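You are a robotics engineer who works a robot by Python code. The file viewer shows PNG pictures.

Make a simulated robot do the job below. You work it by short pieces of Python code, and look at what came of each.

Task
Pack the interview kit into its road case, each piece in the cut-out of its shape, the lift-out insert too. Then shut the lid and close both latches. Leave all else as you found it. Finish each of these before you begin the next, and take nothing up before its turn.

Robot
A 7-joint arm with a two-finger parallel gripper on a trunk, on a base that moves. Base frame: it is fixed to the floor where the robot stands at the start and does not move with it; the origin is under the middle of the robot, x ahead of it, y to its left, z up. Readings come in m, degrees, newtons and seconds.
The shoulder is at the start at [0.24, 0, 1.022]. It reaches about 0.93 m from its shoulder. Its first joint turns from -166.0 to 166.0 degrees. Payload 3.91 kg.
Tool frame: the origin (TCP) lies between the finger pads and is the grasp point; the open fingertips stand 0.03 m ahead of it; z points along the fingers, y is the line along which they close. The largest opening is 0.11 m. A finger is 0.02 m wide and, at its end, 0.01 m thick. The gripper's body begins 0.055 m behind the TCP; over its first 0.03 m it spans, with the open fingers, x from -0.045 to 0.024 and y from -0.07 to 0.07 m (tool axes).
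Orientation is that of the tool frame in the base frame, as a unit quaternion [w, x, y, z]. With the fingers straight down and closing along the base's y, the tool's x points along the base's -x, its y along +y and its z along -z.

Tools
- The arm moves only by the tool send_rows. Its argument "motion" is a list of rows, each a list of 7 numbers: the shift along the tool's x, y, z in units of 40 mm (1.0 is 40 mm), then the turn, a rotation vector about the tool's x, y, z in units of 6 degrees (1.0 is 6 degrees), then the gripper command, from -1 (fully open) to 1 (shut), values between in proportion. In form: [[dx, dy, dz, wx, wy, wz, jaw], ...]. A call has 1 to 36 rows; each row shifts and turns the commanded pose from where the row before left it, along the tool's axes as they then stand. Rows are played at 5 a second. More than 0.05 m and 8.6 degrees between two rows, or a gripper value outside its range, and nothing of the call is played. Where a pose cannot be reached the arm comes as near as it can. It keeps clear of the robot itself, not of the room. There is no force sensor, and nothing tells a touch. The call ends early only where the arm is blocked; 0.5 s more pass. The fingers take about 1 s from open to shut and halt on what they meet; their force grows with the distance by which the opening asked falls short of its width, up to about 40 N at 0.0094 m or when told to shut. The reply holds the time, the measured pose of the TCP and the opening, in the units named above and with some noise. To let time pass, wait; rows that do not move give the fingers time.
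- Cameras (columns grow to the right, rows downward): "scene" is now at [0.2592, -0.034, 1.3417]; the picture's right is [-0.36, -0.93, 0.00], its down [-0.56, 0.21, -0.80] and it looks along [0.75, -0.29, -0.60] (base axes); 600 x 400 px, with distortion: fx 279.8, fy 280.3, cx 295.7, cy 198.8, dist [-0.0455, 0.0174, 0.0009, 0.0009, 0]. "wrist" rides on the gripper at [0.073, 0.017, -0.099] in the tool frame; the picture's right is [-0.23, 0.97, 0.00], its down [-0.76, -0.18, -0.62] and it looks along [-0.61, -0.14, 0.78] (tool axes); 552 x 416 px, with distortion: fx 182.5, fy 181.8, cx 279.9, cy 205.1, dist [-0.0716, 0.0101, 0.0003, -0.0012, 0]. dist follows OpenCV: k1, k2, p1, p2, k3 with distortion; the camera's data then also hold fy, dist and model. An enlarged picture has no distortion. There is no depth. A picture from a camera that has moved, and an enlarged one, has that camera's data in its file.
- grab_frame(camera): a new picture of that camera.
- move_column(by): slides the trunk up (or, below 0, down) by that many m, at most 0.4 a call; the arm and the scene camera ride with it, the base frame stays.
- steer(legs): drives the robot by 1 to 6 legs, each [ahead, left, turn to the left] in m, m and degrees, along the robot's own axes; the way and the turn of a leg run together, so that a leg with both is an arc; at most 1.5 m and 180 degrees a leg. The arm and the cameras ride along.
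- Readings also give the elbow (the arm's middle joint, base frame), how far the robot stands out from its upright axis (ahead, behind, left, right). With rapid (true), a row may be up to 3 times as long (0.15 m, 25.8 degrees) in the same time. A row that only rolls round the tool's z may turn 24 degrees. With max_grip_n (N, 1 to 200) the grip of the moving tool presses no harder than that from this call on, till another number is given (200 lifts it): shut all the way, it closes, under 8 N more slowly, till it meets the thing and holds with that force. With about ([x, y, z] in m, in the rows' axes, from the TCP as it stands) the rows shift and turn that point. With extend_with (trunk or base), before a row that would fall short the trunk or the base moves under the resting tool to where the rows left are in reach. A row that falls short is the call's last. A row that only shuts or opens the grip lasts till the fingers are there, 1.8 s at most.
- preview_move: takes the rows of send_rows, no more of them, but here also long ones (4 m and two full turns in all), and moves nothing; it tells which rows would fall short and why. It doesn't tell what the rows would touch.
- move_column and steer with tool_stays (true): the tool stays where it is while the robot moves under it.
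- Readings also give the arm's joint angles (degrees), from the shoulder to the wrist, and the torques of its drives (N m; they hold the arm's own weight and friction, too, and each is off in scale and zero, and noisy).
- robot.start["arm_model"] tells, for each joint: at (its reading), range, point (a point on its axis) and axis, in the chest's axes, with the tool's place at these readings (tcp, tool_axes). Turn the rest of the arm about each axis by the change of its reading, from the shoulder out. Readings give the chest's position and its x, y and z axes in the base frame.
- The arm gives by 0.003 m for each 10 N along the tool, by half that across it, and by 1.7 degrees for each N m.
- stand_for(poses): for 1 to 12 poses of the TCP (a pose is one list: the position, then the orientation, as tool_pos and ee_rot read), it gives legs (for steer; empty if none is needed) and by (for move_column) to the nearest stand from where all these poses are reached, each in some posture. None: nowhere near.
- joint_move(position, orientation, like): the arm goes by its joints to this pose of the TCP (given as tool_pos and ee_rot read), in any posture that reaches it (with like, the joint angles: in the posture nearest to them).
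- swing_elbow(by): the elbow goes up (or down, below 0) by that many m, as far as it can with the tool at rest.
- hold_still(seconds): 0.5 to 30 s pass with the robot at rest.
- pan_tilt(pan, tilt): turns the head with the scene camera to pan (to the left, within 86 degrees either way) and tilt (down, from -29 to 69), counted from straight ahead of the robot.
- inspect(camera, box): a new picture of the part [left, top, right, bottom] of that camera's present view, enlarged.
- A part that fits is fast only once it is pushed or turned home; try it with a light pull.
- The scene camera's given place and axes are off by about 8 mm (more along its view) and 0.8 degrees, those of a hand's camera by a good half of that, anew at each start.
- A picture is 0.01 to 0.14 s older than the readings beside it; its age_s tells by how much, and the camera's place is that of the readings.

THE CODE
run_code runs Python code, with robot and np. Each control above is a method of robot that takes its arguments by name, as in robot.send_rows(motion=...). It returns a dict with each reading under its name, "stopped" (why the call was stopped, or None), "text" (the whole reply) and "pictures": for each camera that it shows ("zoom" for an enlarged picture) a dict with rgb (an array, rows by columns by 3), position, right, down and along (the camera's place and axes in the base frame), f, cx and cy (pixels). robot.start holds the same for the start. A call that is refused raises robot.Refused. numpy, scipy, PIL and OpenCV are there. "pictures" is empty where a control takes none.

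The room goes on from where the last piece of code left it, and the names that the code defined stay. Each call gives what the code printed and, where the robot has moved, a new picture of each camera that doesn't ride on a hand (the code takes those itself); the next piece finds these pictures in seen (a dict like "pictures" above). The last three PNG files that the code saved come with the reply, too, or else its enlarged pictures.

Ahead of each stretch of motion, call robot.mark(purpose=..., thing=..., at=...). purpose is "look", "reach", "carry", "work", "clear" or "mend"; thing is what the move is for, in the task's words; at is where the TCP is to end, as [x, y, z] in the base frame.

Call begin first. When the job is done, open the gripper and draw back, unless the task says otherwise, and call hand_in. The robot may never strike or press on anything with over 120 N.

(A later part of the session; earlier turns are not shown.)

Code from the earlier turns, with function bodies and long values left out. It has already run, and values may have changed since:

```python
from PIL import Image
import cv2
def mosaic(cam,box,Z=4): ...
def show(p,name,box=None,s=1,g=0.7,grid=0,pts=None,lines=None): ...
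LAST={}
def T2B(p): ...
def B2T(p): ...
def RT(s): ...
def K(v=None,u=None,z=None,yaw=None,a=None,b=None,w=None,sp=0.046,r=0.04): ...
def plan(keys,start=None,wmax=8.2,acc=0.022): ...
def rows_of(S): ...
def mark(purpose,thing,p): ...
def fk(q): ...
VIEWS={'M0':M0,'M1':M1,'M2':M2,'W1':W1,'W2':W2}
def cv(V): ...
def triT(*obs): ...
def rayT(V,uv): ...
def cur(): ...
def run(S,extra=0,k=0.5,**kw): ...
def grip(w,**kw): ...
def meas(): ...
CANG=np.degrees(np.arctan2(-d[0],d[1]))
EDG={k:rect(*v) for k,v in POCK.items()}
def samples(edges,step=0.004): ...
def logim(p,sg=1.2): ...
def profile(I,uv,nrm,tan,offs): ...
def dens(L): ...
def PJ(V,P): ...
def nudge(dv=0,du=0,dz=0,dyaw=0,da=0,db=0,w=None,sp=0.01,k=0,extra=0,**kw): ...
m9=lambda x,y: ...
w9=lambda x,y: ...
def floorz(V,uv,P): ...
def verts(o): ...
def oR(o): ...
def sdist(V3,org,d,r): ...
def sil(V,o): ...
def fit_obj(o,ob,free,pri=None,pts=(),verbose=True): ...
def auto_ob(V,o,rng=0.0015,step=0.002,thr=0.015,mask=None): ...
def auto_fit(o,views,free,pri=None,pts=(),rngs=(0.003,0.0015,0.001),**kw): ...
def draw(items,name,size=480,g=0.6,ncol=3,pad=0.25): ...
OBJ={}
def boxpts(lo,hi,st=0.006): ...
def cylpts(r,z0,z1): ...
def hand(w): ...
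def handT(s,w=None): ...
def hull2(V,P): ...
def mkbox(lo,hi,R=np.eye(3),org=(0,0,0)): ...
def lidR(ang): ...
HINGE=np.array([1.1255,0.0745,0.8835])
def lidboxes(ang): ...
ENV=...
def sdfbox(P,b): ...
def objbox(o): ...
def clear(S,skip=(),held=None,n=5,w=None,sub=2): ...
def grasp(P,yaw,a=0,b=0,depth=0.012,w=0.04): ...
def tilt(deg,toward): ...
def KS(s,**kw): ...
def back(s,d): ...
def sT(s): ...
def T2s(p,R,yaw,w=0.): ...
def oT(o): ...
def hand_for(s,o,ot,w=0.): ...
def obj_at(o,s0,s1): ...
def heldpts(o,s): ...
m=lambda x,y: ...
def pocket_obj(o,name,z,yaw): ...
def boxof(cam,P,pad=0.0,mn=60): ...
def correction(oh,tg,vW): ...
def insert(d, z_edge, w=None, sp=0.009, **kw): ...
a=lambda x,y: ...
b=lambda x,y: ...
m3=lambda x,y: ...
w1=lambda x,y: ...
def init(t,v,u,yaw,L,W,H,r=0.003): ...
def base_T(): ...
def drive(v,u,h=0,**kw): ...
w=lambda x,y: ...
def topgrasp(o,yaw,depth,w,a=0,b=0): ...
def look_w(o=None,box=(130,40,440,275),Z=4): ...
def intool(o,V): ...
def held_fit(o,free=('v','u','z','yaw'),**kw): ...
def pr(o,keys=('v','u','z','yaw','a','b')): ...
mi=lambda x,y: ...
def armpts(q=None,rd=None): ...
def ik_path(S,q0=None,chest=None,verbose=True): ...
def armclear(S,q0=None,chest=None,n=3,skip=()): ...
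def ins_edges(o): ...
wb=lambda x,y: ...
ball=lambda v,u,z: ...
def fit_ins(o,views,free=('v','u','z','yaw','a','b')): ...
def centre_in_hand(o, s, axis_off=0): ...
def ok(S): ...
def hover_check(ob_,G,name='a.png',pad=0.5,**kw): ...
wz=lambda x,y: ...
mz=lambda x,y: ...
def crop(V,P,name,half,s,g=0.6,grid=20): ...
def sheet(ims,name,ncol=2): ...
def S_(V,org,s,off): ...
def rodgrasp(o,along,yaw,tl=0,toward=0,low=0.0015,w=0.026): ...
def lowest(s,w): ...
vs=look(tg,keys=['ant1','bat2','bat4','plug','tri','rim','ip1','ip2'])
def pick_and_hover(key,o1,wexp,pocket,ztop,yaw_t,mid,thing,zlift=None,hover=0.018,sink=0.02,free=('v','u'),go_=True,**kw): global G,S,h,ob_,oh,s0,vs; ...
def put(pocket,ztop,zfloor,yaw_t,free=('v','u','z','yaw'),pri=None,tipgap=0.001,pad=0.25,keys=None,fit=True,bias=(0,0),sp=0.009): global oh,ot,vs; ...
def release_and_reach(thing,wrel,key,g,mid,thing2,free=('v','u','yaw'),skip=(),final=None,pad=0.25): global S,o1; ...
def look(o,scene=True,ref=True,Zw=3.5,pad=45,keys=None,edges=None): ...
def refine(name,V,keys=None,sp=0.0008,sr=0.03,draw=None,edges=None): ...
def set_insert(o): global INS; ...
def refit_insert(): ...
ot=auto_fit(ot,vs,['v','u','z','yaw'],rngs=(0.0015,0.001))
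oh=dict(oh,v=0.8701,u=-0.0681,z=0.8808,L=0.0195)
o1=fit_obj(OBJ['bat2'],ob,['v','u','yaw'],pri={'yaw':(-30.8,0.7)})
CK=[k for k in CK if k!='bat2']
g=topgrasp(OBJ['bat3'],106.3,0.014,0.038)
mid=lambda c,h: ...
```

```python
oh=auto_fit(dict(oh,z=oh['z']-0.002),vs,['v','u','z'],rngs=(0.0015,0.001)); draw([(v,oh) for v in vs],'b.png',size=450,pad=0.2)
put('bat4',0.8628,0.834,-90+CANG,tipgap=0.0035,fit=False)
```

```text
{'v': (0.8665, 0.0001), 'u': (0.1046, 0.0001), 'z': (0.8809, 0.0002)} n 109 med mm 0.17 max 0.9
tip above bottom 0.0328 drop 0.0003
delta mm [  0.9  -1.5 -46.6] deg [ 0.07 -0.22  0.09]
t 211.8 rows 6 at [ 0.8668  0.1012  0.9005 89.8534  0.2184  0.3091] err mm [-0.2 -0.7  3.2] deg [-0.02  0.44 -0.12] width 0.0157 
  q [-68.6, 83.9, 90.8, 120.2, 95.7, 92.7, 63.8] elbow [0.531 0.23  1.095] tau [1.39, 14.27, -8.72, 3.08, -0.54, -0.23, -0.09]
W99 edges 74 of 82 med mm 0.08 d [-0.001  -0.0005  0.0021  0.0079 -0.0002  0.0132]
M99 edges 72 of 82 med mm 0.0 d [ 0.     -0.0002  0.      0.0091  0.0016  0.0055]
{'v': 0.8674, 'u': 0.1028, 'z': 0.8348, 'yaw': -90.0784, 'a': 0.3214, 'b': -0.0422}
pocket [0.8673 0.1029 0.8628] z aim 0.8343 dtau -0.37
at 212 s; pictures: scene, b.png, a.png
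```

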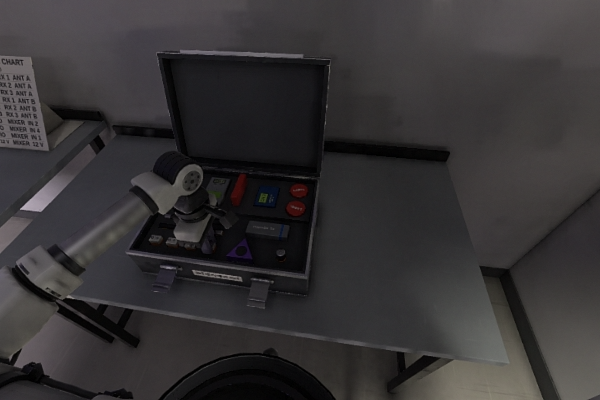

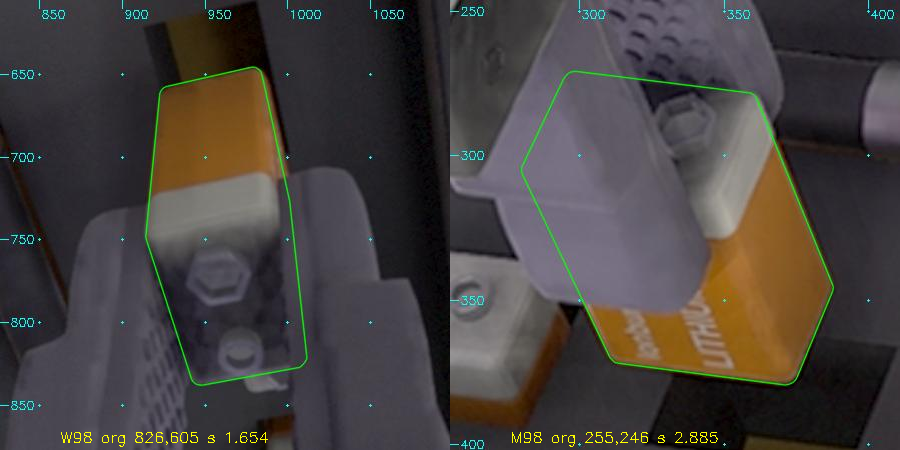

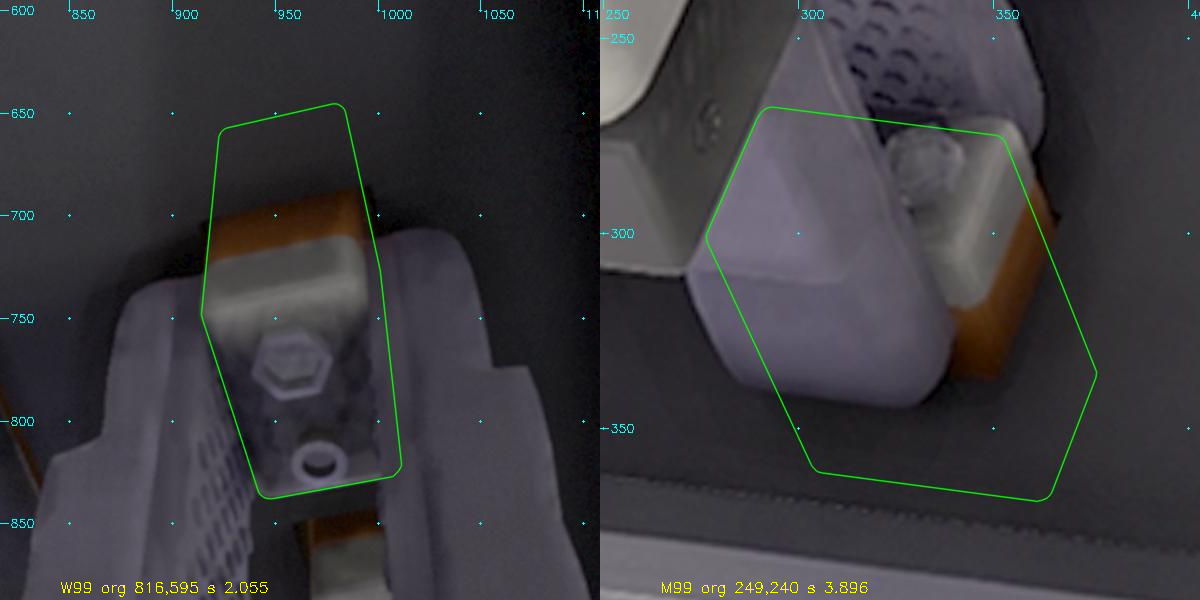

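```python
OBJ['batD']=pocket_obj(ot,'bat4',0.834,90); EDG.pop('bat4',None); CK=[k for k in CK if k!='bat4']
print(HINGE)
VIEWS['L1']=mosaic('scene',[145,35,345,100],Z=6); show(VIEWS['L1'],'a.png',None,1.1,g=0.6,grid=100)
VIEWS['L2']=mosaic('scene',[140,255,290,315],Z=6); show(VIEWS['L2'],'b.png',None,1.6,g=0.6,grid=50)
print(list(VIEWS)[:60])
print(LAST['joint angles'],B2T(LAST['elbow']),{k:LAST[k] for k in LAST if k not in('text','pictures')})
```

```text
[1.1255 0.0745 0.8835]
['M0', 'M1', 'M2', 'W1', 'W2', 'W3', 'M3', 'W5', 'M5', 'W6', 'W5b', 'W2b', 'M6', 'W9', 'M9', 'M7', 'MB', 'W11', 'M11', 'W12', 'M12', 'W21', 'M21', 'W22', 'M22', 'S0', 'W23', 'M23', 'W31', 'W32', 'M32', 'W33', 'M33', 'MI', 'W34', 'MC', 'W35', 'WI', 'MI2', 'MI3', 'MI4', 'W36', 'Mx', 'MI5', 'W37', 'W38', 'MA', 'W39', 'M39', 'W40', 'Mz', 'W41', 'W42', 'W43', 'W44', 'M44', 'W45', 'M45', 'W46', 'W47']
[-68.6, 83.9, 90.8, 120.2, 95.7, 92.7, 63.8] [0.531  0.2301 1.0946] {'stopped': None, 'time': 211.8, 'tool_pos': [0.8635, -0.1314, 0.9013], 'ee_rot': [0.0, -0.605, 0.796, 0.003], 'width': 0.0157, 'joint angles': [-68.6, 83.9, 90.8, 120.2, 95.7, 92.7, 63.8], 'joint torques': [1.39, 14.27, -8.72, 3.08, -0.54, -0.23, -0.09], 'elbow': [0.5729, 0.0818, 1.0946], 'trunk travel left (down, up)': [-0.655, 0.027], 'robot x, y, heading': [0.2271, -0.3062, 9.9], 'stands out': [0.716, 0.34, 0.39, 0.34], 'chest position': [0.3671, -0.2781, 1.1333], 'chest axes': [[0.9857, 0.1686, -0.0001], [-0.1686, 0.9857, -0.0002], [0.0001, 0.0002, 1.0]], 'head pan, tilt': [-16.9, 48.0], 'arm_model': {'at': [28.67, 103.6, 86.53, 92.61, 76.24, 92.73, 58.01], 'range': [[-164.0, 164.0], [-66.0, 124.0], [-147.0, 147.0], [2.0, 147.0], [-164.0, 164.0], [-115.0, 115.0], [-172.0, 172.0]], 'point': [[0.1, 0.0, 0.1], [0.1, 0.0, 0.0], [0.1921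, -0.0504, 0.0254], [0.3897, -0.1985, 0.0867], [0.3579, -0.3139, 0.1006], [0.2283, -0.5212, 0.1124], [0.2282, -0.5212, 0.0424]], 'axis': [[0.0, 0.0, -1.0], [-0.4797, -0.8774, 0.0], [0.8528, -0.4663, 0.2351], [0.1768, -0.1657, -0.9702], [-0.5297, -0.8468, 0.0481], [0.8478, -0.5303, -0.0001], [-0.0003, -0.0003, -1.0]], 'slides': [False, False, False, False, False, False, False], 'tcp': [0.2282, -0.5213, -0.0926], 'tool_axes': [[-1.0, 0.0006, 0.0003], [0.0006, 1.0, -0.0003], [-0.0003, -0.0003, -1.0]]}, "joints allow a turn about the tool's z of": [100.0, -240.0]}
at 212 s; pictures: a.png, b.png
```

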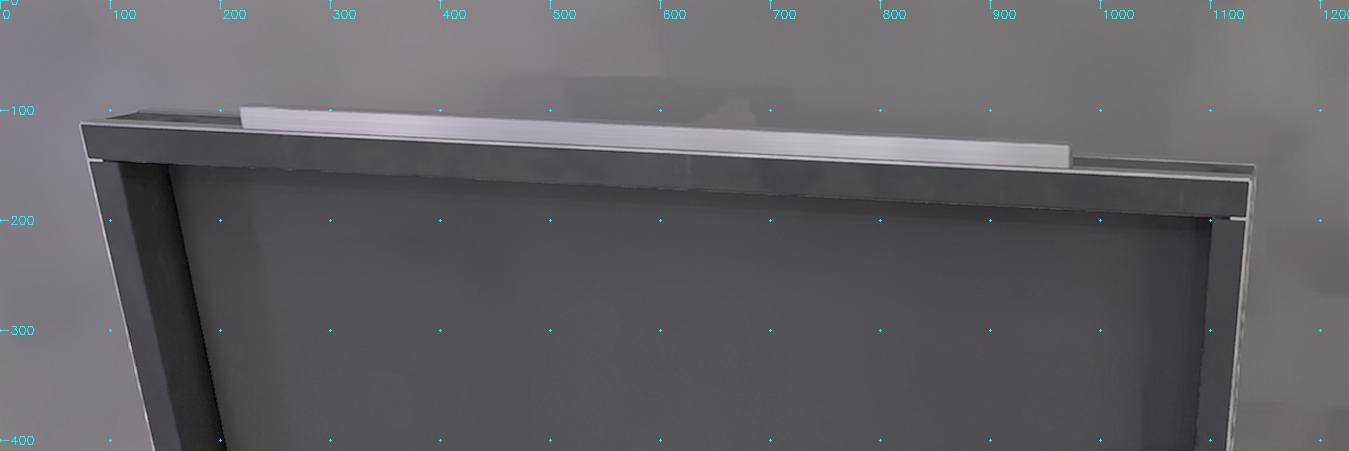

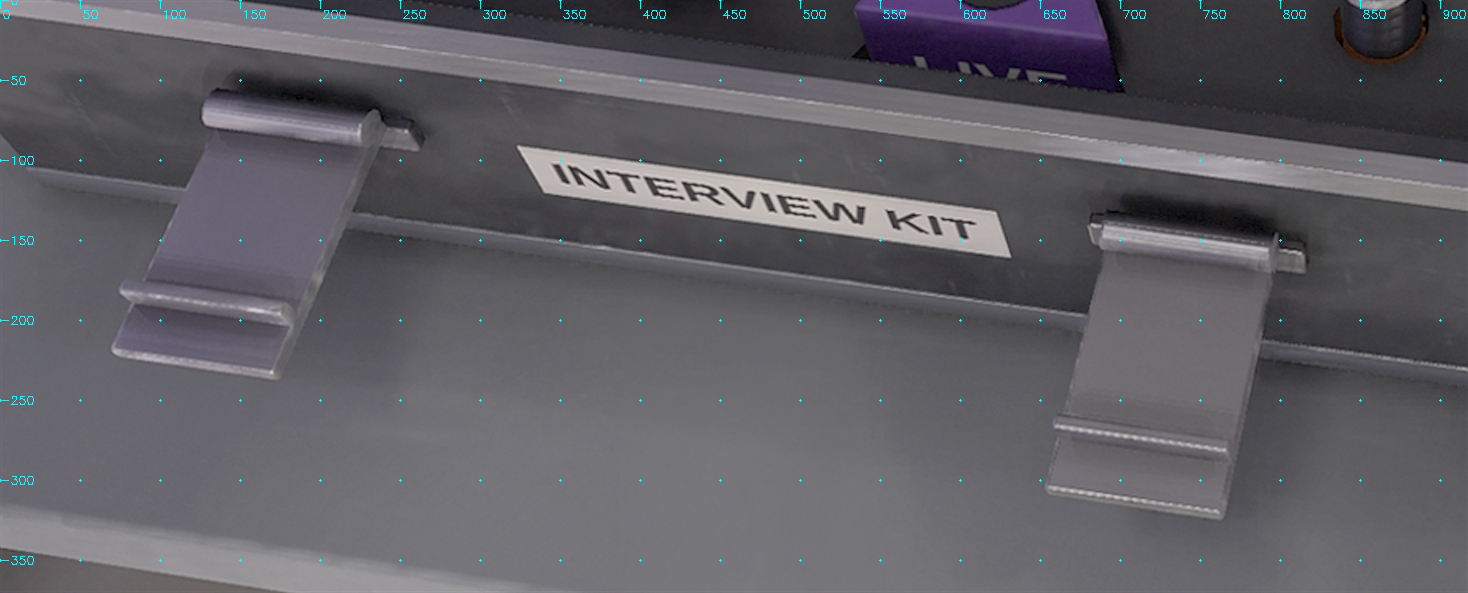

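```python
def lidP(p,ang=103.5): return np.array(p,float)@lidR(ang).T+HINGE
def vis(P,m=15):
    out=[]
    for k,V in VIEWS.items():
        try:
            c=cv(k); X=T2B(np.array(P,float))
            if (X-c['position'])@c['along']<0.03: continue
            q=np.array(PJ(k,[P,P]))[0]; H,W_=V['rgb'].shape[:2]
            if m<q[0]<W_-m and m<q[1]<H-m: out.append((k,q.round(),B2T(c['position']).round(2)))
        except Exception as e: pass
    return out
for nm,P in (('lipR',lidP([-0.308,-0.15,0.003])),('lipL',lidP([-0.308,0.15,0.003])),('latchR',[0.775,-0.0337,0.848]),('latchL',[0.775,0.186,0.848])):
    print(nm); 
    for x in vis(P): print('  ',x[0],x[1],x[2],end=';')
    print()
```

```text
lipR
   M0 [1555.  109.] [0.26 0.03 1.34];   M1 [1983.   79.] [0.65 0.25 1.44];   M2 [1722.   76.] [0.65 0.25 1.44];   M3 [1053.   66.] [0.65 0.25 1.43];   S0 [301.  57.] [0.26 0.02 1.34];   Mx [119.  39.] [ 0.64 -0.3   1.43];   L1 [974. 145.] [ 0.54 -0.16  1.43];
lipL
   M0 [1053.  122.] [0.26 0.03 1.34];   M1 [1237.  113.] [0.65 0.25 1.44];   M2 [976. 111.] [0.65 0.25 1.44];   M3 [302. 100.] [0.65 0.25 1.43];   S0 [201.  59.] [0.26 0.02 1.34];   L1 [217. 108.] [ 0.54 -0.16  1.43];
latchR
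   M0 [1561.  997.] [0.26 0.03 1.34];   M1 [1999. 1454.] [0.65 0.25 1.44];   M2 [1738. 1452.] [0.65 0.25 1.44];   W1 [1181.  310.] [ 0.69 -0.23  1.14];   W2 [1234.   21.] [0.83 0.   1.12];   M3 [1069. 1449.] [0.65 0.25 1.43];   W2b [1234.   21.] [0.83 0.   1.12];   W21 [1815.  628.] [0.98 0.23 0.99];   W22 [1894.  715.] [0.98 0.22 0.96];   S0 [302. 234.] [0.26 0.02 1.34];   W23 [ 415. 1044.] [ 1.02 -0.38  1.1 ];   M23 [ 940. 1286.] [ 0.64 -0.3   1.42];   MC [760. 868.] [ 0.64 -0.3   1.43];   WI [1423. 1034.] [1.12 0.06 1.05];   MA [977. 959.] [ 0.54 -0.16  1.44];   W39 [1761. 1028.] [0.83 0.13 1.05];   W48 [1608. 1034.] [1.12 0.21 1.03];   W53 [1429. 1062.] [1.12 0.13 1.03];   W68 [1557.  483.] [ 0.92 -0.1   1.03];   W69 [1704.  530.] [ 0.92 -0.1   0.99];   W83 [1279.  521.] [ 0.82 -0.13  1.06];   M83 [170. 654.] [ 0.54 -0.16  1.44];   W84 [1372.  596.] [ 0.82 -0.13  1.  ];   M84 [160. 561.] [ 0.54 -0.16  1.44];   W88 [1294.  338.] [ 0.85 -0.06  1.04];   M88 [485. 686.] [ 0.54 -0.16  1.45];   W89 [1416.  346.] [ 0.85 -0.06  0.99];   M89 [460. 617.] [ 0.54 -0.16  1.44];   M99 [611. 601.] [ 0.54 -0.16  1.43];   L2 [721. 252.] [ 0.54 -0.16  1.43];
latchL
   M0 [1118. 1028.] [0.26 0.03 1.34];   M1 [1435. 1506.] [0.65 0.25 1.44];   M2 [1174. 1503.] [0.65 0.25 1.44];   W2 [1907.  425.] [0.83 0.   1.12];   M3 [ 502. 1501.] [0.65 0.25 1.43];   W5 [1873.  662.] [1.   0.05 0.97];   W5b [1871.  663.] [1.   0.05 0.97];   W2b [1907.  425.] [0.83 0.   1.12];   W21 [1143.  757.] [0.98 0.23 0.99];   W22 [1158.  840.] [0.98 0.22 0.96];   M22 [510. 608.] [0.65 0.25 1.42];   S0 [214. 240.] [0.26 0.02 1.34];   M23 [ 435. 1207.] [ 0.64 -0.3   1.42];   MC [161. 775.] [ 0.64 -0.3   1.43];   WI [1044. 1080.] [1.12 0.06 1.05];   MI2 [102. 962.] [ 0.64 -0.3   1.43];   MI3 [102. 962.] [ 0.64 -0.3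   1.43];   MI4 [101. 962.] [ 0.64 -0.3   1.43];   MI5 [ 95. 959.] [ 0.64 -0.3   1.43];   MA [402. 878.] [ 0.54 -0.16  1.44];   M39 [183. 582.] [ 0.54 -0.16  1.44];   Mz [ 87. 757.] [ 0.54 -0.16  1.44];   W42 [753. 113.] [0.76 0.28 0.93];   W43 [751.  99.] [0.76 0.28 0.93];   W44 [1492.  589.] [0.9  0.21 1.04];   W45 [1553.  546.] [0.9  0.22 1.02];   W48 [1154. 1088.] [1.12 0.21 1.03];   C51 [243. 759.] [ 0.54 -0.16  1.44];   C56 [243. 758.] [ 0.54 -0.16  1.44];   C61 [243. 758.] [ 0.54 -0.16  1.44];   W63 [1647.  644.] [0.93 0.13 1.03];   W64 [1716.  652.] [0.93 0.14 1.01];   C66 [243. 758.] [ 0.54 -0.16  1.44];   W68 [1399.  995.] [ 0.92 -0.1   1.03];   W69 [1452. 1080.] [ 0.92 -0.1   0.99];   C71 [253. 770.] [ 0.54 -0.16  1.45];   C76 [246. 762.] [ 0.54 -0.16  1.44];   C81 [243. 759.] [ 0.54 -0.16  1.44];   W83 [1453.  916.] [ 0.82 -0.13  1.06];   W84 [1537. 1028.] [ 0.82 -0.13  1.  ];   C86 [252. 769.] [ 0.54 -0.16  1.45];   W88 [1252.  933.] [ 0.85 -0.06  1.04];   W89 [1297. 1032.] [ 0.85 -0.06  0.99];   C91 [257. 776.] [ 0.54 -0.16  1.46];   W93 [1286.  552.] [0.85 0.11 1.04];   M93 [305. 623.] [ 0.54 -0.16  1.44];   W94 [1357.  608.] [0.85 0.11 0.99];   M94 [260. 547.] [ 0.54 -0.16  1.44];   C96 [244. 760.] [ 0.54 -0.16  1.44];   W98 [1254.  795.] [0.85 0.03 1.04];   M98 [ 73. 591.] [ 0.54 -0.16  1.43];   W99 [1309.  885.] [0.85 0.02 0.99];   M99 [ 31. 519.] [ 0.54 -0.16  1.43];   L2 [141. 170.] [ 0.54 -0.16  1.43];
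at 212 s; pictures: none, as the robot has not moved
```

```python
PR=lidP([-0.308,-0.165,0.01]); PL=lidP([-0.308,0.165,0.01])
def crop2(V,P,half,size=440,g=0.6,grid=20):
    p=np.array(PJ(V,[P,P]))[0].astype(int); box=[p[0]-half,p[1]-half,p[0]+half,p[1]+half]; s=size/(2*half); show(VIEWS[V],'tmp_.jpg',box,s,g=g,grid=grid); im=cv2.resize(np.array(Image.open('tmp_.jpg')),(size,size)); cv2.putText(im,f'{V} org {box[0]},{box[1]} s {s:.2f}',(40,size-8),0,0.5,(255,255,0),1); return im
sheet([crop2(V,P,h,480,grid=50) for P in (PL,PR) for V,h in (('M0',100),('M2',140),('L1',140))],'a.png',3)
sheet([crop2(V,[0.785,u,0.848],h,480,grid=50) for V,u,h in (('M0',0.186,90),('M2',0.186,120),('W42',0.186,330),('W1',-0.0337,150),('M23',-0.0337,120),('W98',0.186,150))],'b.png',3)
```

```text
at 212 s; pictures: a.png, b.png
```

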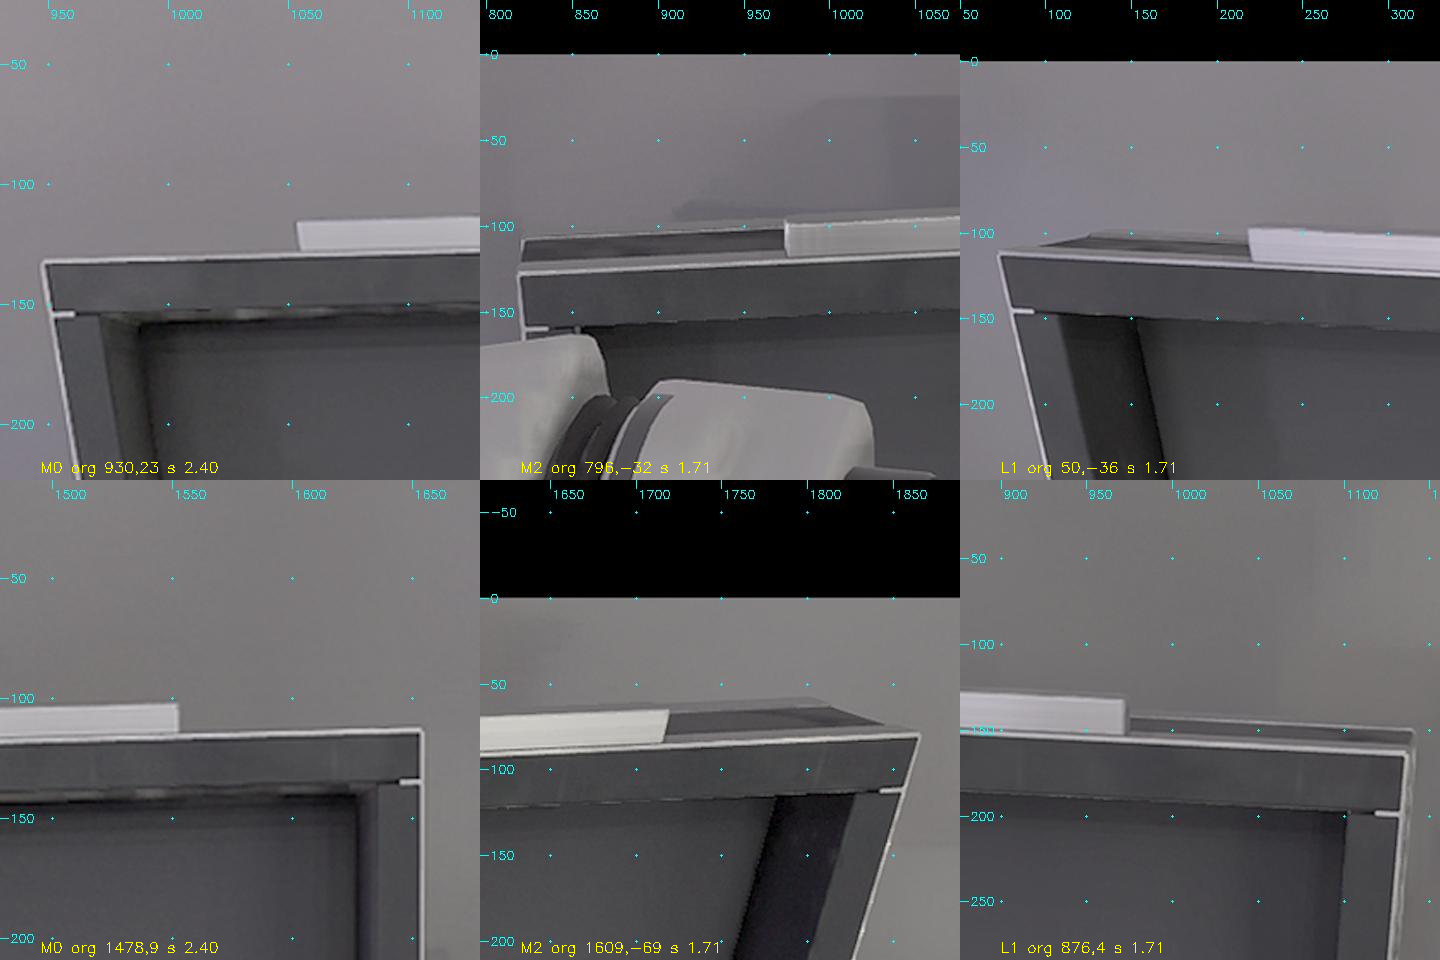

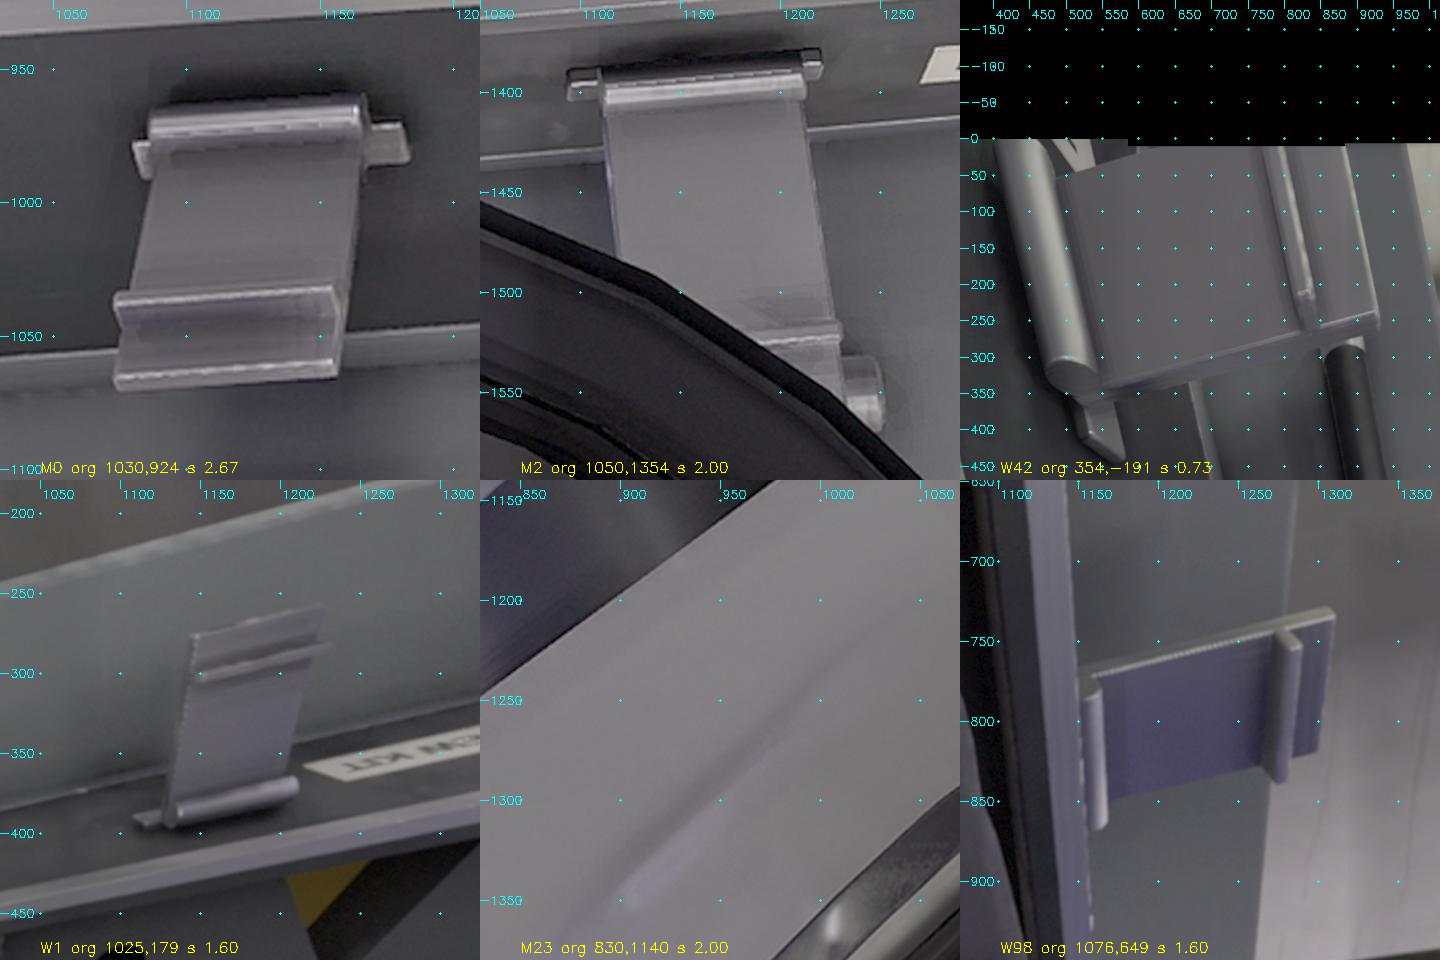

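```python
def inlid(X,ang=103.5): return (np.array(X)-HINGE)@lidR(ang)
D={'rimL':[('M0',(947.5,131.8)),('M2',(818.2,126.1)),('L1',(72.2,111.0))],
'rimR':[('M0',(1654.3,112.8)),('M2',(1865.7,78.6)),('L1',(1137.4,162.7))],
'lipLt':[('M0',(1053.8,115.5)),('M2',(973.9,97.5)),('L1',(218,97))],
'lipLb':[('M0',(1055.4,127.2)),('M2',(974.5,116.8)),('L1',(219.8,116.3))],
'lipRt':[('M0',(1552.2,102.8)),('M2',(1719.3,65.2)),('L1',(971.7,132.4))],
'backR':[('M2',(1807,58.8)),('L1',(1140.9,149.3))],'backL':[('M2',(821,105.7)),('L1',(127,98.8))]}
for k,ob in D.items():
    X,e=triT(*ob); print(k,X.round(4),e,inlid(X).round(4))
D={'tipR':[('M0',(1030+340/2.667,924+377/2.667)),('W98',(1076+(1335-960)/1.6,649+(608-480)/1.6)),('L2',(173,136+100))],
'hookR':[('M0',(1030+333/2.667,924+285/2.667)),('W98',(1076+(1301-960)/1.6,649+(644-480)/1.6)),('L2',(181,195))],
'tipL':[('M0',(1030+115/2.667,924+390/2.667)),('W42',(354+(1379-960)/0.727,-191+326/0.727)),('L2',(71,223))],
'hookL':[('M0',(1030+114/2.667,924+293/2.667)),('W42',(354+(1306-960)/0.727,-191+297/0.727)),('L2',(76,177))],
'barL':[('M0',(1030+149/2.667,924+128/2.667)),('W42',(354+(1073-960)/0.727,-191+377/0.727)),('L2',(129,68))],
'barR':[('M0',(1030+363/2.667,924+114/2.667)),('W98',(1076+(1090-960)/1.6,649+(686-480)/1.6)),('L2',(232,80))]}
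for k,ob in D.items():
    X,e=triT(*ob); print(k,X.round(4),e)
```

```text
rimL [1.2004 0.2863 1.1789] 1.1 [-0.3046  0.2121  0.0033]
rimR [ 1.1995 -0.1369  1.1788] 0.2 [-0.3046 -0.2111  0.0036]
lipLt [1.2045 0.2244 1.1854] 0.9 [-0.3119  0.1501  0.006 ]
lipLb [1.2016 0.2244 1.1793] 1.0 [-0.3053  0.1501  0.0045]
lipRt [ 1.2023 -0.0744  1.1856] 0.4 [-0.3118 -0.1486  0.0046]
backR [ 1.2422 -0.1366  1.168 ] 1.2 [-0.3041 -0.2108  0.0477]
backL [1.2401 0.2864 1.1694] 0.2 [-0.3046  0.2122  0.0441]
tipR [0.7549 0.166  0.8415] 1.5
hookR [0.7664 0.1656 0.8526] 2.9
tipL [0.7555 0.2058 0.8411] 5.0
hookL [0.7675 0.2058 0.8528] 3.4
barL [0.8118 0.2066 0.8539] 3.7
barR [0.8111 0.1652 0.8544] 1.5
at 212 s; pictures: none, as the robot has not moved
```

```python
A0=104.1
def lidboxes(ang):
    R=lidR(ang); f=lambda lo,hi:mkbox(lo,hi,R,HINGE)
    return {'lidtop':f((-.305,-.213,.029),(0,.213,.042)),'lidL':f((-.305,.2,0),(0,.213,.042)),'lidR':f((-.305,-.213,0),(0,-.2,.042)),'lidB':f((-.013,-.213,0),(0,.213,.042)),'lidF':f((-.305,-.213,0),(-.292,.213,.042)),'lidlip':f((-.312,-.15,0.001),(-.3,.15,.011))}
ENV.update(lidboxes(A0))
def cage(th,p,u,e,gl=0.003,gu=0.003):
    # hand state with the lid's front edge between the pads; e: how far the tips pass the shallower contact
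    f=np.array([np.cos(np.radians(p)),0,-np.sin(np.radians(p))]); c=np.array([np.sin(np.radians(p)),0,np.cos(np.radians(p))])
    y=u-HINGE[1]; lo=lidP([[-.312,y,.001],[-.305,y,0],[-.292,y,0]],th); A=lidP([-.305,y,.042],th); n=lidR(th)[:,2]
    d=p-th; wgt=np.clip((d+5)/17,0,1); ft=(1-wgt)*max(A@f,(lo@f).max()-0.013*np.clip((d+25)/20,0,1))+wgt*(lo[0]@f)+e
    cl=(lo@c).min()-gl
    cu=max(A@c,(A@n-ft*(f@n))/(c@n))+gu     # upper pad over the corner, its tip over the top face
    P=f*(ft-0.03)+c*(cl+cu)/2; return np.array([P[0],u,P[2],90,0,-(90-p),cu-cl])
for th in (A0,90,79,60,45,30,15,8,4):
    p=32+33*th/A0; s=cage(th,p,0.11,0.016); W_=s[:3]-RT(s)[:,2]*0.205; sh=B2T(np.array(LAST['chest position'])+0.1*np.array(LAST['chest axes'][0]))
    ENV.update(lidboxes(th)); print(th,s.round(3),'reach',np.linalg.norm(W_-sh).round(3),end=' '); clear(s,n=3)
ENV.update(lidboxes(A0)); print(sh)
```

```text
104.1 [  1.216   0.11    1.173  90.      0.    -25.      0.047] reach 0.694 clear: [(('fing', 'lidF'), 3.4, 0.0), (('fing', 'lidtop'), 3.4, 0.0), (('fing', 'lidlip'), 9.0, 0.0)]
90 [  1.142   0.11    1.19   90.      0.    -29.47    0.049] reach 0.621 clear: [(('fing', 'lidtop'), 3.4, 0.0), (('fing', 'lidF'), 3.4, 0.0), (('fing', 'lidlip'), 8.2, 0.0)]
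79 [  1.083   0.11    1.191  90.      0.    -32.957   0.05 ] reach 0.561 clear: [(('fing', 'lidtop'), 3.4, 0.0), (('fing', 'lidF'), 3.4, 0.0), (('fing', 'lidlip'), 7.3, 0.0)]
60 [  0.984   0.11    1.166  90.      0.    -38.98    0.05 ] reach 0.455 clear: [(('fing', 'lidF'), 3.1, 0.0), (('fing', 'lidtop'), 3.2, 0.0), (('fing', 'lidlip'), 5.2, 0.0)]
45 [  0.914   0.11    1.126  90.      0.    -43.735   0.048] reach 0.376 clear: [(('fing', 'lidtop'), 2.8, 0.0), (('fing', 'lidF'), 2.8, 0.0), (('fing', 'lidlip'), 3.9, 0.0)]
30 [  0.86    0.11    1.066  90.      0.    -48.49    0.051] reach 0.312 clear: [(('fing', 'lidtop'), 2.8, 0.0), (('fing', 'lidlip'), 3.3, 0.0), (('fing', 'lidF'), 3.7, 0.0)]
15 [  0.828   0.11    0.994  90.      0.    -53.245   0.056] reach 0.281 clear: [(('fing', 'lidtop'), 2.7, 0.0), (('fing', 'lidlip'), 3.4, 0.0), (('fing', 'lidF'), 4.9, 0.0)]
8 [  0.82    0.11    0.958  90.      0.    -55.464   0.06 ] reach 0.28 clear: [(('fing', 'lidtop'), 2.6, 0.0), (('fing', 'lidlip'), 3.4, 0.0), (('fing', 'lidF'), 5.4, 0.0)]
4 [  0.818   0.11    0.937  90.      0.    -56.732   0.062] reach 0.284 clear: [(('fing', 'lidtop'), 2.6, 0.0), (('fing', 'lidlip'), 3.4, 0.0), (('fing', 'caseF'), 3.6, 0.0)]
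[ 0.5181 -0.1291  1.1333]
at 212 s; pictures: none, as the robot has not moved
```

```python
def lidpath(u,p0,p1,ths,e=0.016,**kw): return np.array([cage(th,p1+(p0-p1)*th/A0,u,e,**kw) for th in ths])
ths=np.r_[A0,np.arange(98,3,-6.25)]
def reach(s): return np.linalg.norm(s[:3]-RT(s)[:,2]*0.205-sh)
def approach(g,wo=0.066):
    c=cur(); c[6]=0.024; pre=back(g,0.05); pre[6]=wo; g2=g.copy(); g2[6]=wo-0.008
    return plan([K(z=0.95,sp=0.025,r=0.015),K(1.03,g[1],1.17,90,0,g[5]*0.7,wo,r=0.08),KS(back(pre,0.015),r=0.03),KS(g2,sp=0.018)],start=c)
for u,p0,p1 in ((0.145,60,32),(0.145,60,42),(0.11,62,42)):
    P=lidpath(u,p0,p1,ths); Sa=approach(P[0]); print('---',u,p0,p1,len(Sa),'reach',reach(P[0]).round(3),min(reach(s) for s in P).round(3))
    clear(Sa[1:],n=4); Q,_=ik_path(np.vstack([Sa,P])); print(Q[[len(Sa),len(Sa)+5,len(Sa)+10,-1]].round(0))
    print(robot.preview_move(motion=rows_of(np.vstack([Sa,P])[-36:] if len(Sa)+len(P)<=37 else np.vstack([Sa[::2],P])))['text'][:400] if False else ok(np.vstack([Sa,P])))
```

```text
--- 0.145 60 32 17 reach 0.691 0.309
clear: [(('fing', 'batD'), 4.7, 0.0), (('fing', 'lidF'), 9.5, 15.0), (('fing', 'lidtop'), 9.5, 15.0), (('fing', 'caseF'), 14.8, 0.0)]
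ik end q [-116.   51.   94.  140.  113.   60.   97.] max err 0.0002
[[ -23.  102.   72.   46.   94.   82.   90.]
 [ -56.   96.   63.   96.   93.   79.   73.]
 [ -82.   79.   63.  128.   97.   73.   72.]
 [-116.   51.   94.  140.  113.   60.   97.]]
OK
--- 0.145 60 42 17 reach 0.691 0.32
clear: [(('fing', 'batD'), 4.7, 0.0), (('fing', 'lidF'), 9.5, 15.0), (('fing', 'lidtop'), 9.5, 15.0), (('fing', 'caseF'), 14.8, 0.0)]
ik end q [-107.   58.   89.  139.  113.   67.   88.] max err 0.0002
[[ -23.  102.   72.   46.   94.   82.   90.]
 [ -54.   97.   64.   94.   91.   82.   73.]
 [ -80.   83.   62.  125.   94.   78.   71.]
 [-107.   58.   89.  139.  113.   67.   88.]]
OK
--- 0.11 62 42 17 reach 0.684 0.291
clear: [(('fing', 'batD'), 4.7, 0.0), (('fing', 'lidF'), 9.0, 15.0), (('fing', 'lidtop'), 9.2, 15.0), (('fing', 'caseF'), 14.8, 0.0)]
ik end q [-107.   59.   92.  144.  117.   67.   82.] max err 0.0003
[[ -21.  103.   73.   49.   94.   83.   86.]
 [ -52.   98.   64.   97.   91.   83.   68.]
 [ -78.   84.   62.  129.   94.   79.   65.]
 [-107.   59.   92.  144.  117.   67.   82.]]
OK
at 212 s; pictures: scene
```

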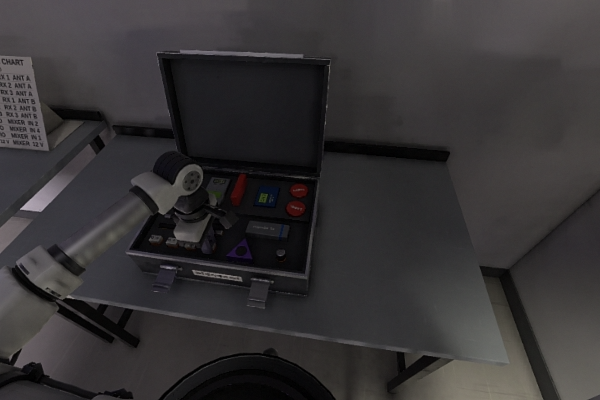

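```python
UL=0.125; P0,P1=61,30
pit=lambda th:P1+(P0-P1)*th/A0
g=cage(A0,P0,UL,0.016); Sa=approach(g,0.068); clear(Sa[1:],n=5); armclear(Sa); t=ok(Sa); print(t,g,max(reach(s) for s in Sa))
if t=='OK':
    mark('clear','last 9 V battery',Sa[3]); grip(0.024); mark('reach','lid',g); run(Sa)
    n=look_w(box=(60,0,500,290),Z=3)
    L=[PJ(n,lidP([[x,-0.06,z],[x,0.12,z]],A0)) for x,z in ((-.305,0),(-.305,.042),(-.292,0),(-.312,.0015))]
    show(VIEWS[n],'a.png',None,0.9,g=0.6,lines=L)
    VIEWS['F1']=M=mosaic('scene',[115,160,335,300],Z=6); refine('F1',M,keys=['rim']); show(M,'b.png',None,1,g=0.6)
```

```text
clear: [(('fing', 'batD'), 4.7, 0.0), (('fing', 'lidF'), 10.2, 15.0), (('fing', 'lidtop'), 10.3, 15.0), (('fing', 'caseF'), 14.8, 0.0), (('fing', 'lidlip'), 16.4, 15.0)]
ik end q [-22. 102.  72.  48.  94.  83.  88.] max err 0.0003
arm: [(('fore', 'lidlip'), 138, 16), (('fore', 'lidF'), 143, 16), (('fore', 'lidtop'), 162, 16)] elbow end [0.78  0.104 1.221]
OK [  1.2166   0.125    1.1717  90.       0.     -29.       0.0455] 0.6862365715095522
grip: t 212.6 width 0.0237 at [ 0.8667  0.1006  0.9008 89.7875 -0.2488  0.2448] 
t 216.5 rows 16 at [  1.2157   0.1225   1.1735  90.3464  -0.0532 -29.0854] err mm [-0.9 -2.5  1.8] deg [ 0.35 -0.05 -0.09] width 0.0648 
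  q [-22.4, 103.3, 73.7, 48.2, 91.8, 81.8, 87.2] elbow [0.778 0.106 1.225] tau [0.66, 22.9, -6.43, 1.91, -0.16, -0.53, -0.04]
F1 edges 269 of 348 med mm 0.09 d [-0.0002 -0.0001  0.0001  0.0073  0.0068 -0.0124]
at 217 s; pictures: scene, a.png, b.png
```

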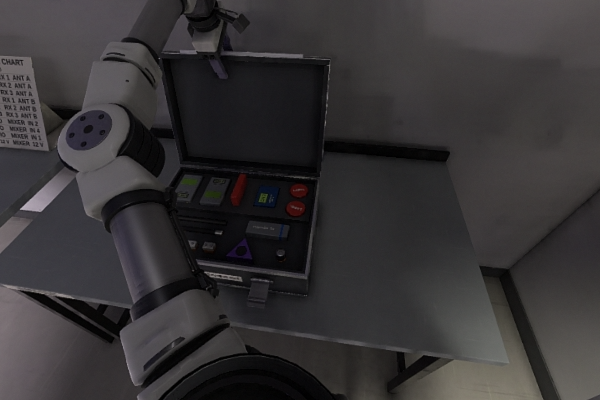

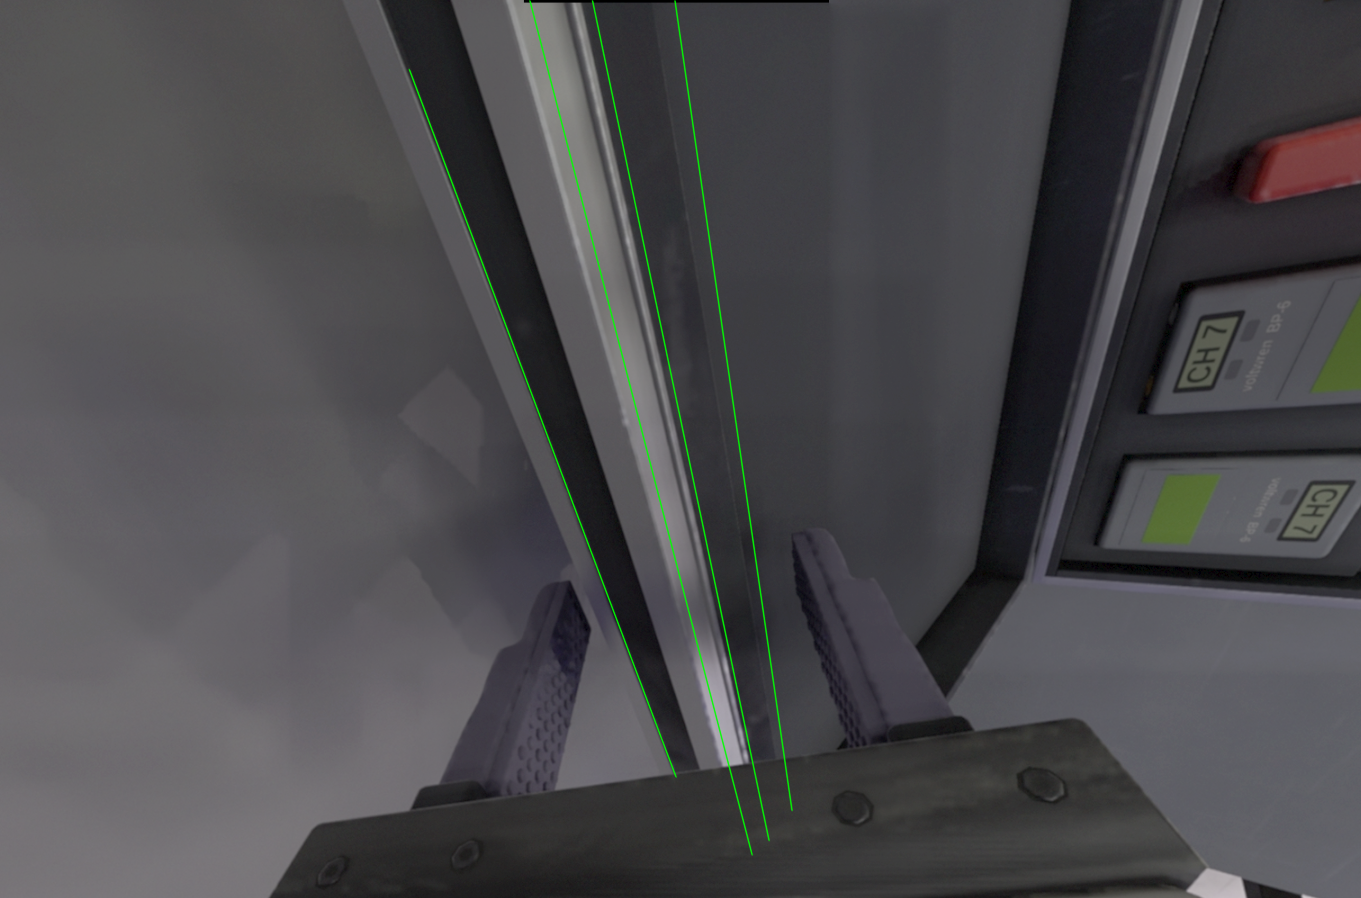

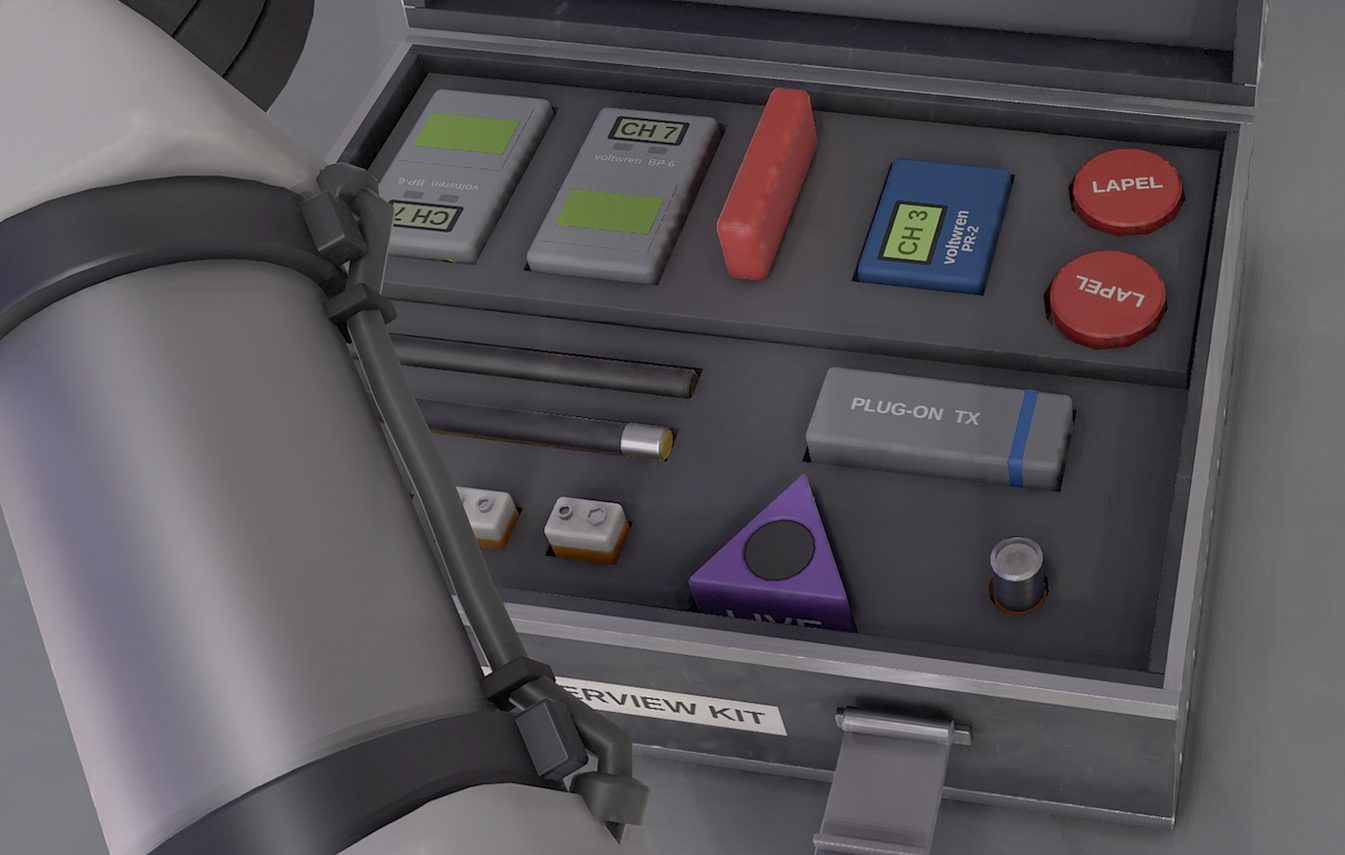

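```python
def onlid(V,q,ax,val,ang):
    a,d=rayT(V,q); R=lidR(ang); a=(a-HINGE)@R; d=d@R; return a+d*(val-a[ax])/d[ax]
print(n)
for nm,qs in (('top',[(345,5),(440,242),(540,490)]),('trim',[(378,3),(490,290)]),('dark',[(453,3),(600,470)]),('rim',[(586,3),(660,350),(748,750)])):
    print(nm,[onlid(n,np.array(q)/0.9,0,-0.305,A0).round(4) for q in qs])
print('inner',[onlid(n,np.array(q)/0.9,0,-0.293,A0).round(4) for q in [(655,3),(690,225),(772,735)]])
print('lip',[onlid(n,np.array(q)/0.9,0,-0.312,A0).round(4) for q in [(507,3),(622,420),(530,3)]])
show(VIEWS[n],'a.png',[520,420,1020,880],2.2,g=0.55,grid=50)
VIEWS['L3']=M=mosaic('scene',[150,10,260,95],Z=6); L=[PJ('L3',lidP([[x,0.1,z],[x,0.2,z]],A0)) for x,z in ((-.305,0),(-.293,0),(-.312,.0015))]; show(M,'b.png',None,1.6,g=0.55,lines=L)
```

```text
W100
top [array([-0.305 , -0.0701,  0.0536]), array([-0.305 , -0.0413,  0.0543]), array([-0.305 ,  0.0085,  0.0553])]
trim [array([-0.305 , -0.0669,  0.0436]), array([-0.305 , -0.0322,  0.0428])]
dark [array([-0.305 , -0.0607,  0.0252]), array([-0.305 ,  0.0008,  0.0263])]
rim [array([-0.305 , -0.0526,  0.001 ]), array([-0.305 , -0.0196,  0.0012]), array([-0.305 ,  0.0744,  0.0006])]
inner [array([-0.293 , -0.0533,  0.0022]), array([-0.293 , -0.0326,  0.0023]), array([-0.293 ,  0.0818,  0.0023])]
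lip [array([-0.312 , -0.0539,  0.0052]), array([-0.312 , -0.012 ,  0.0055]), array([-0.312 , -0.0526,  0.0015])]
at 217 s; pictures: a.png, b.png
```

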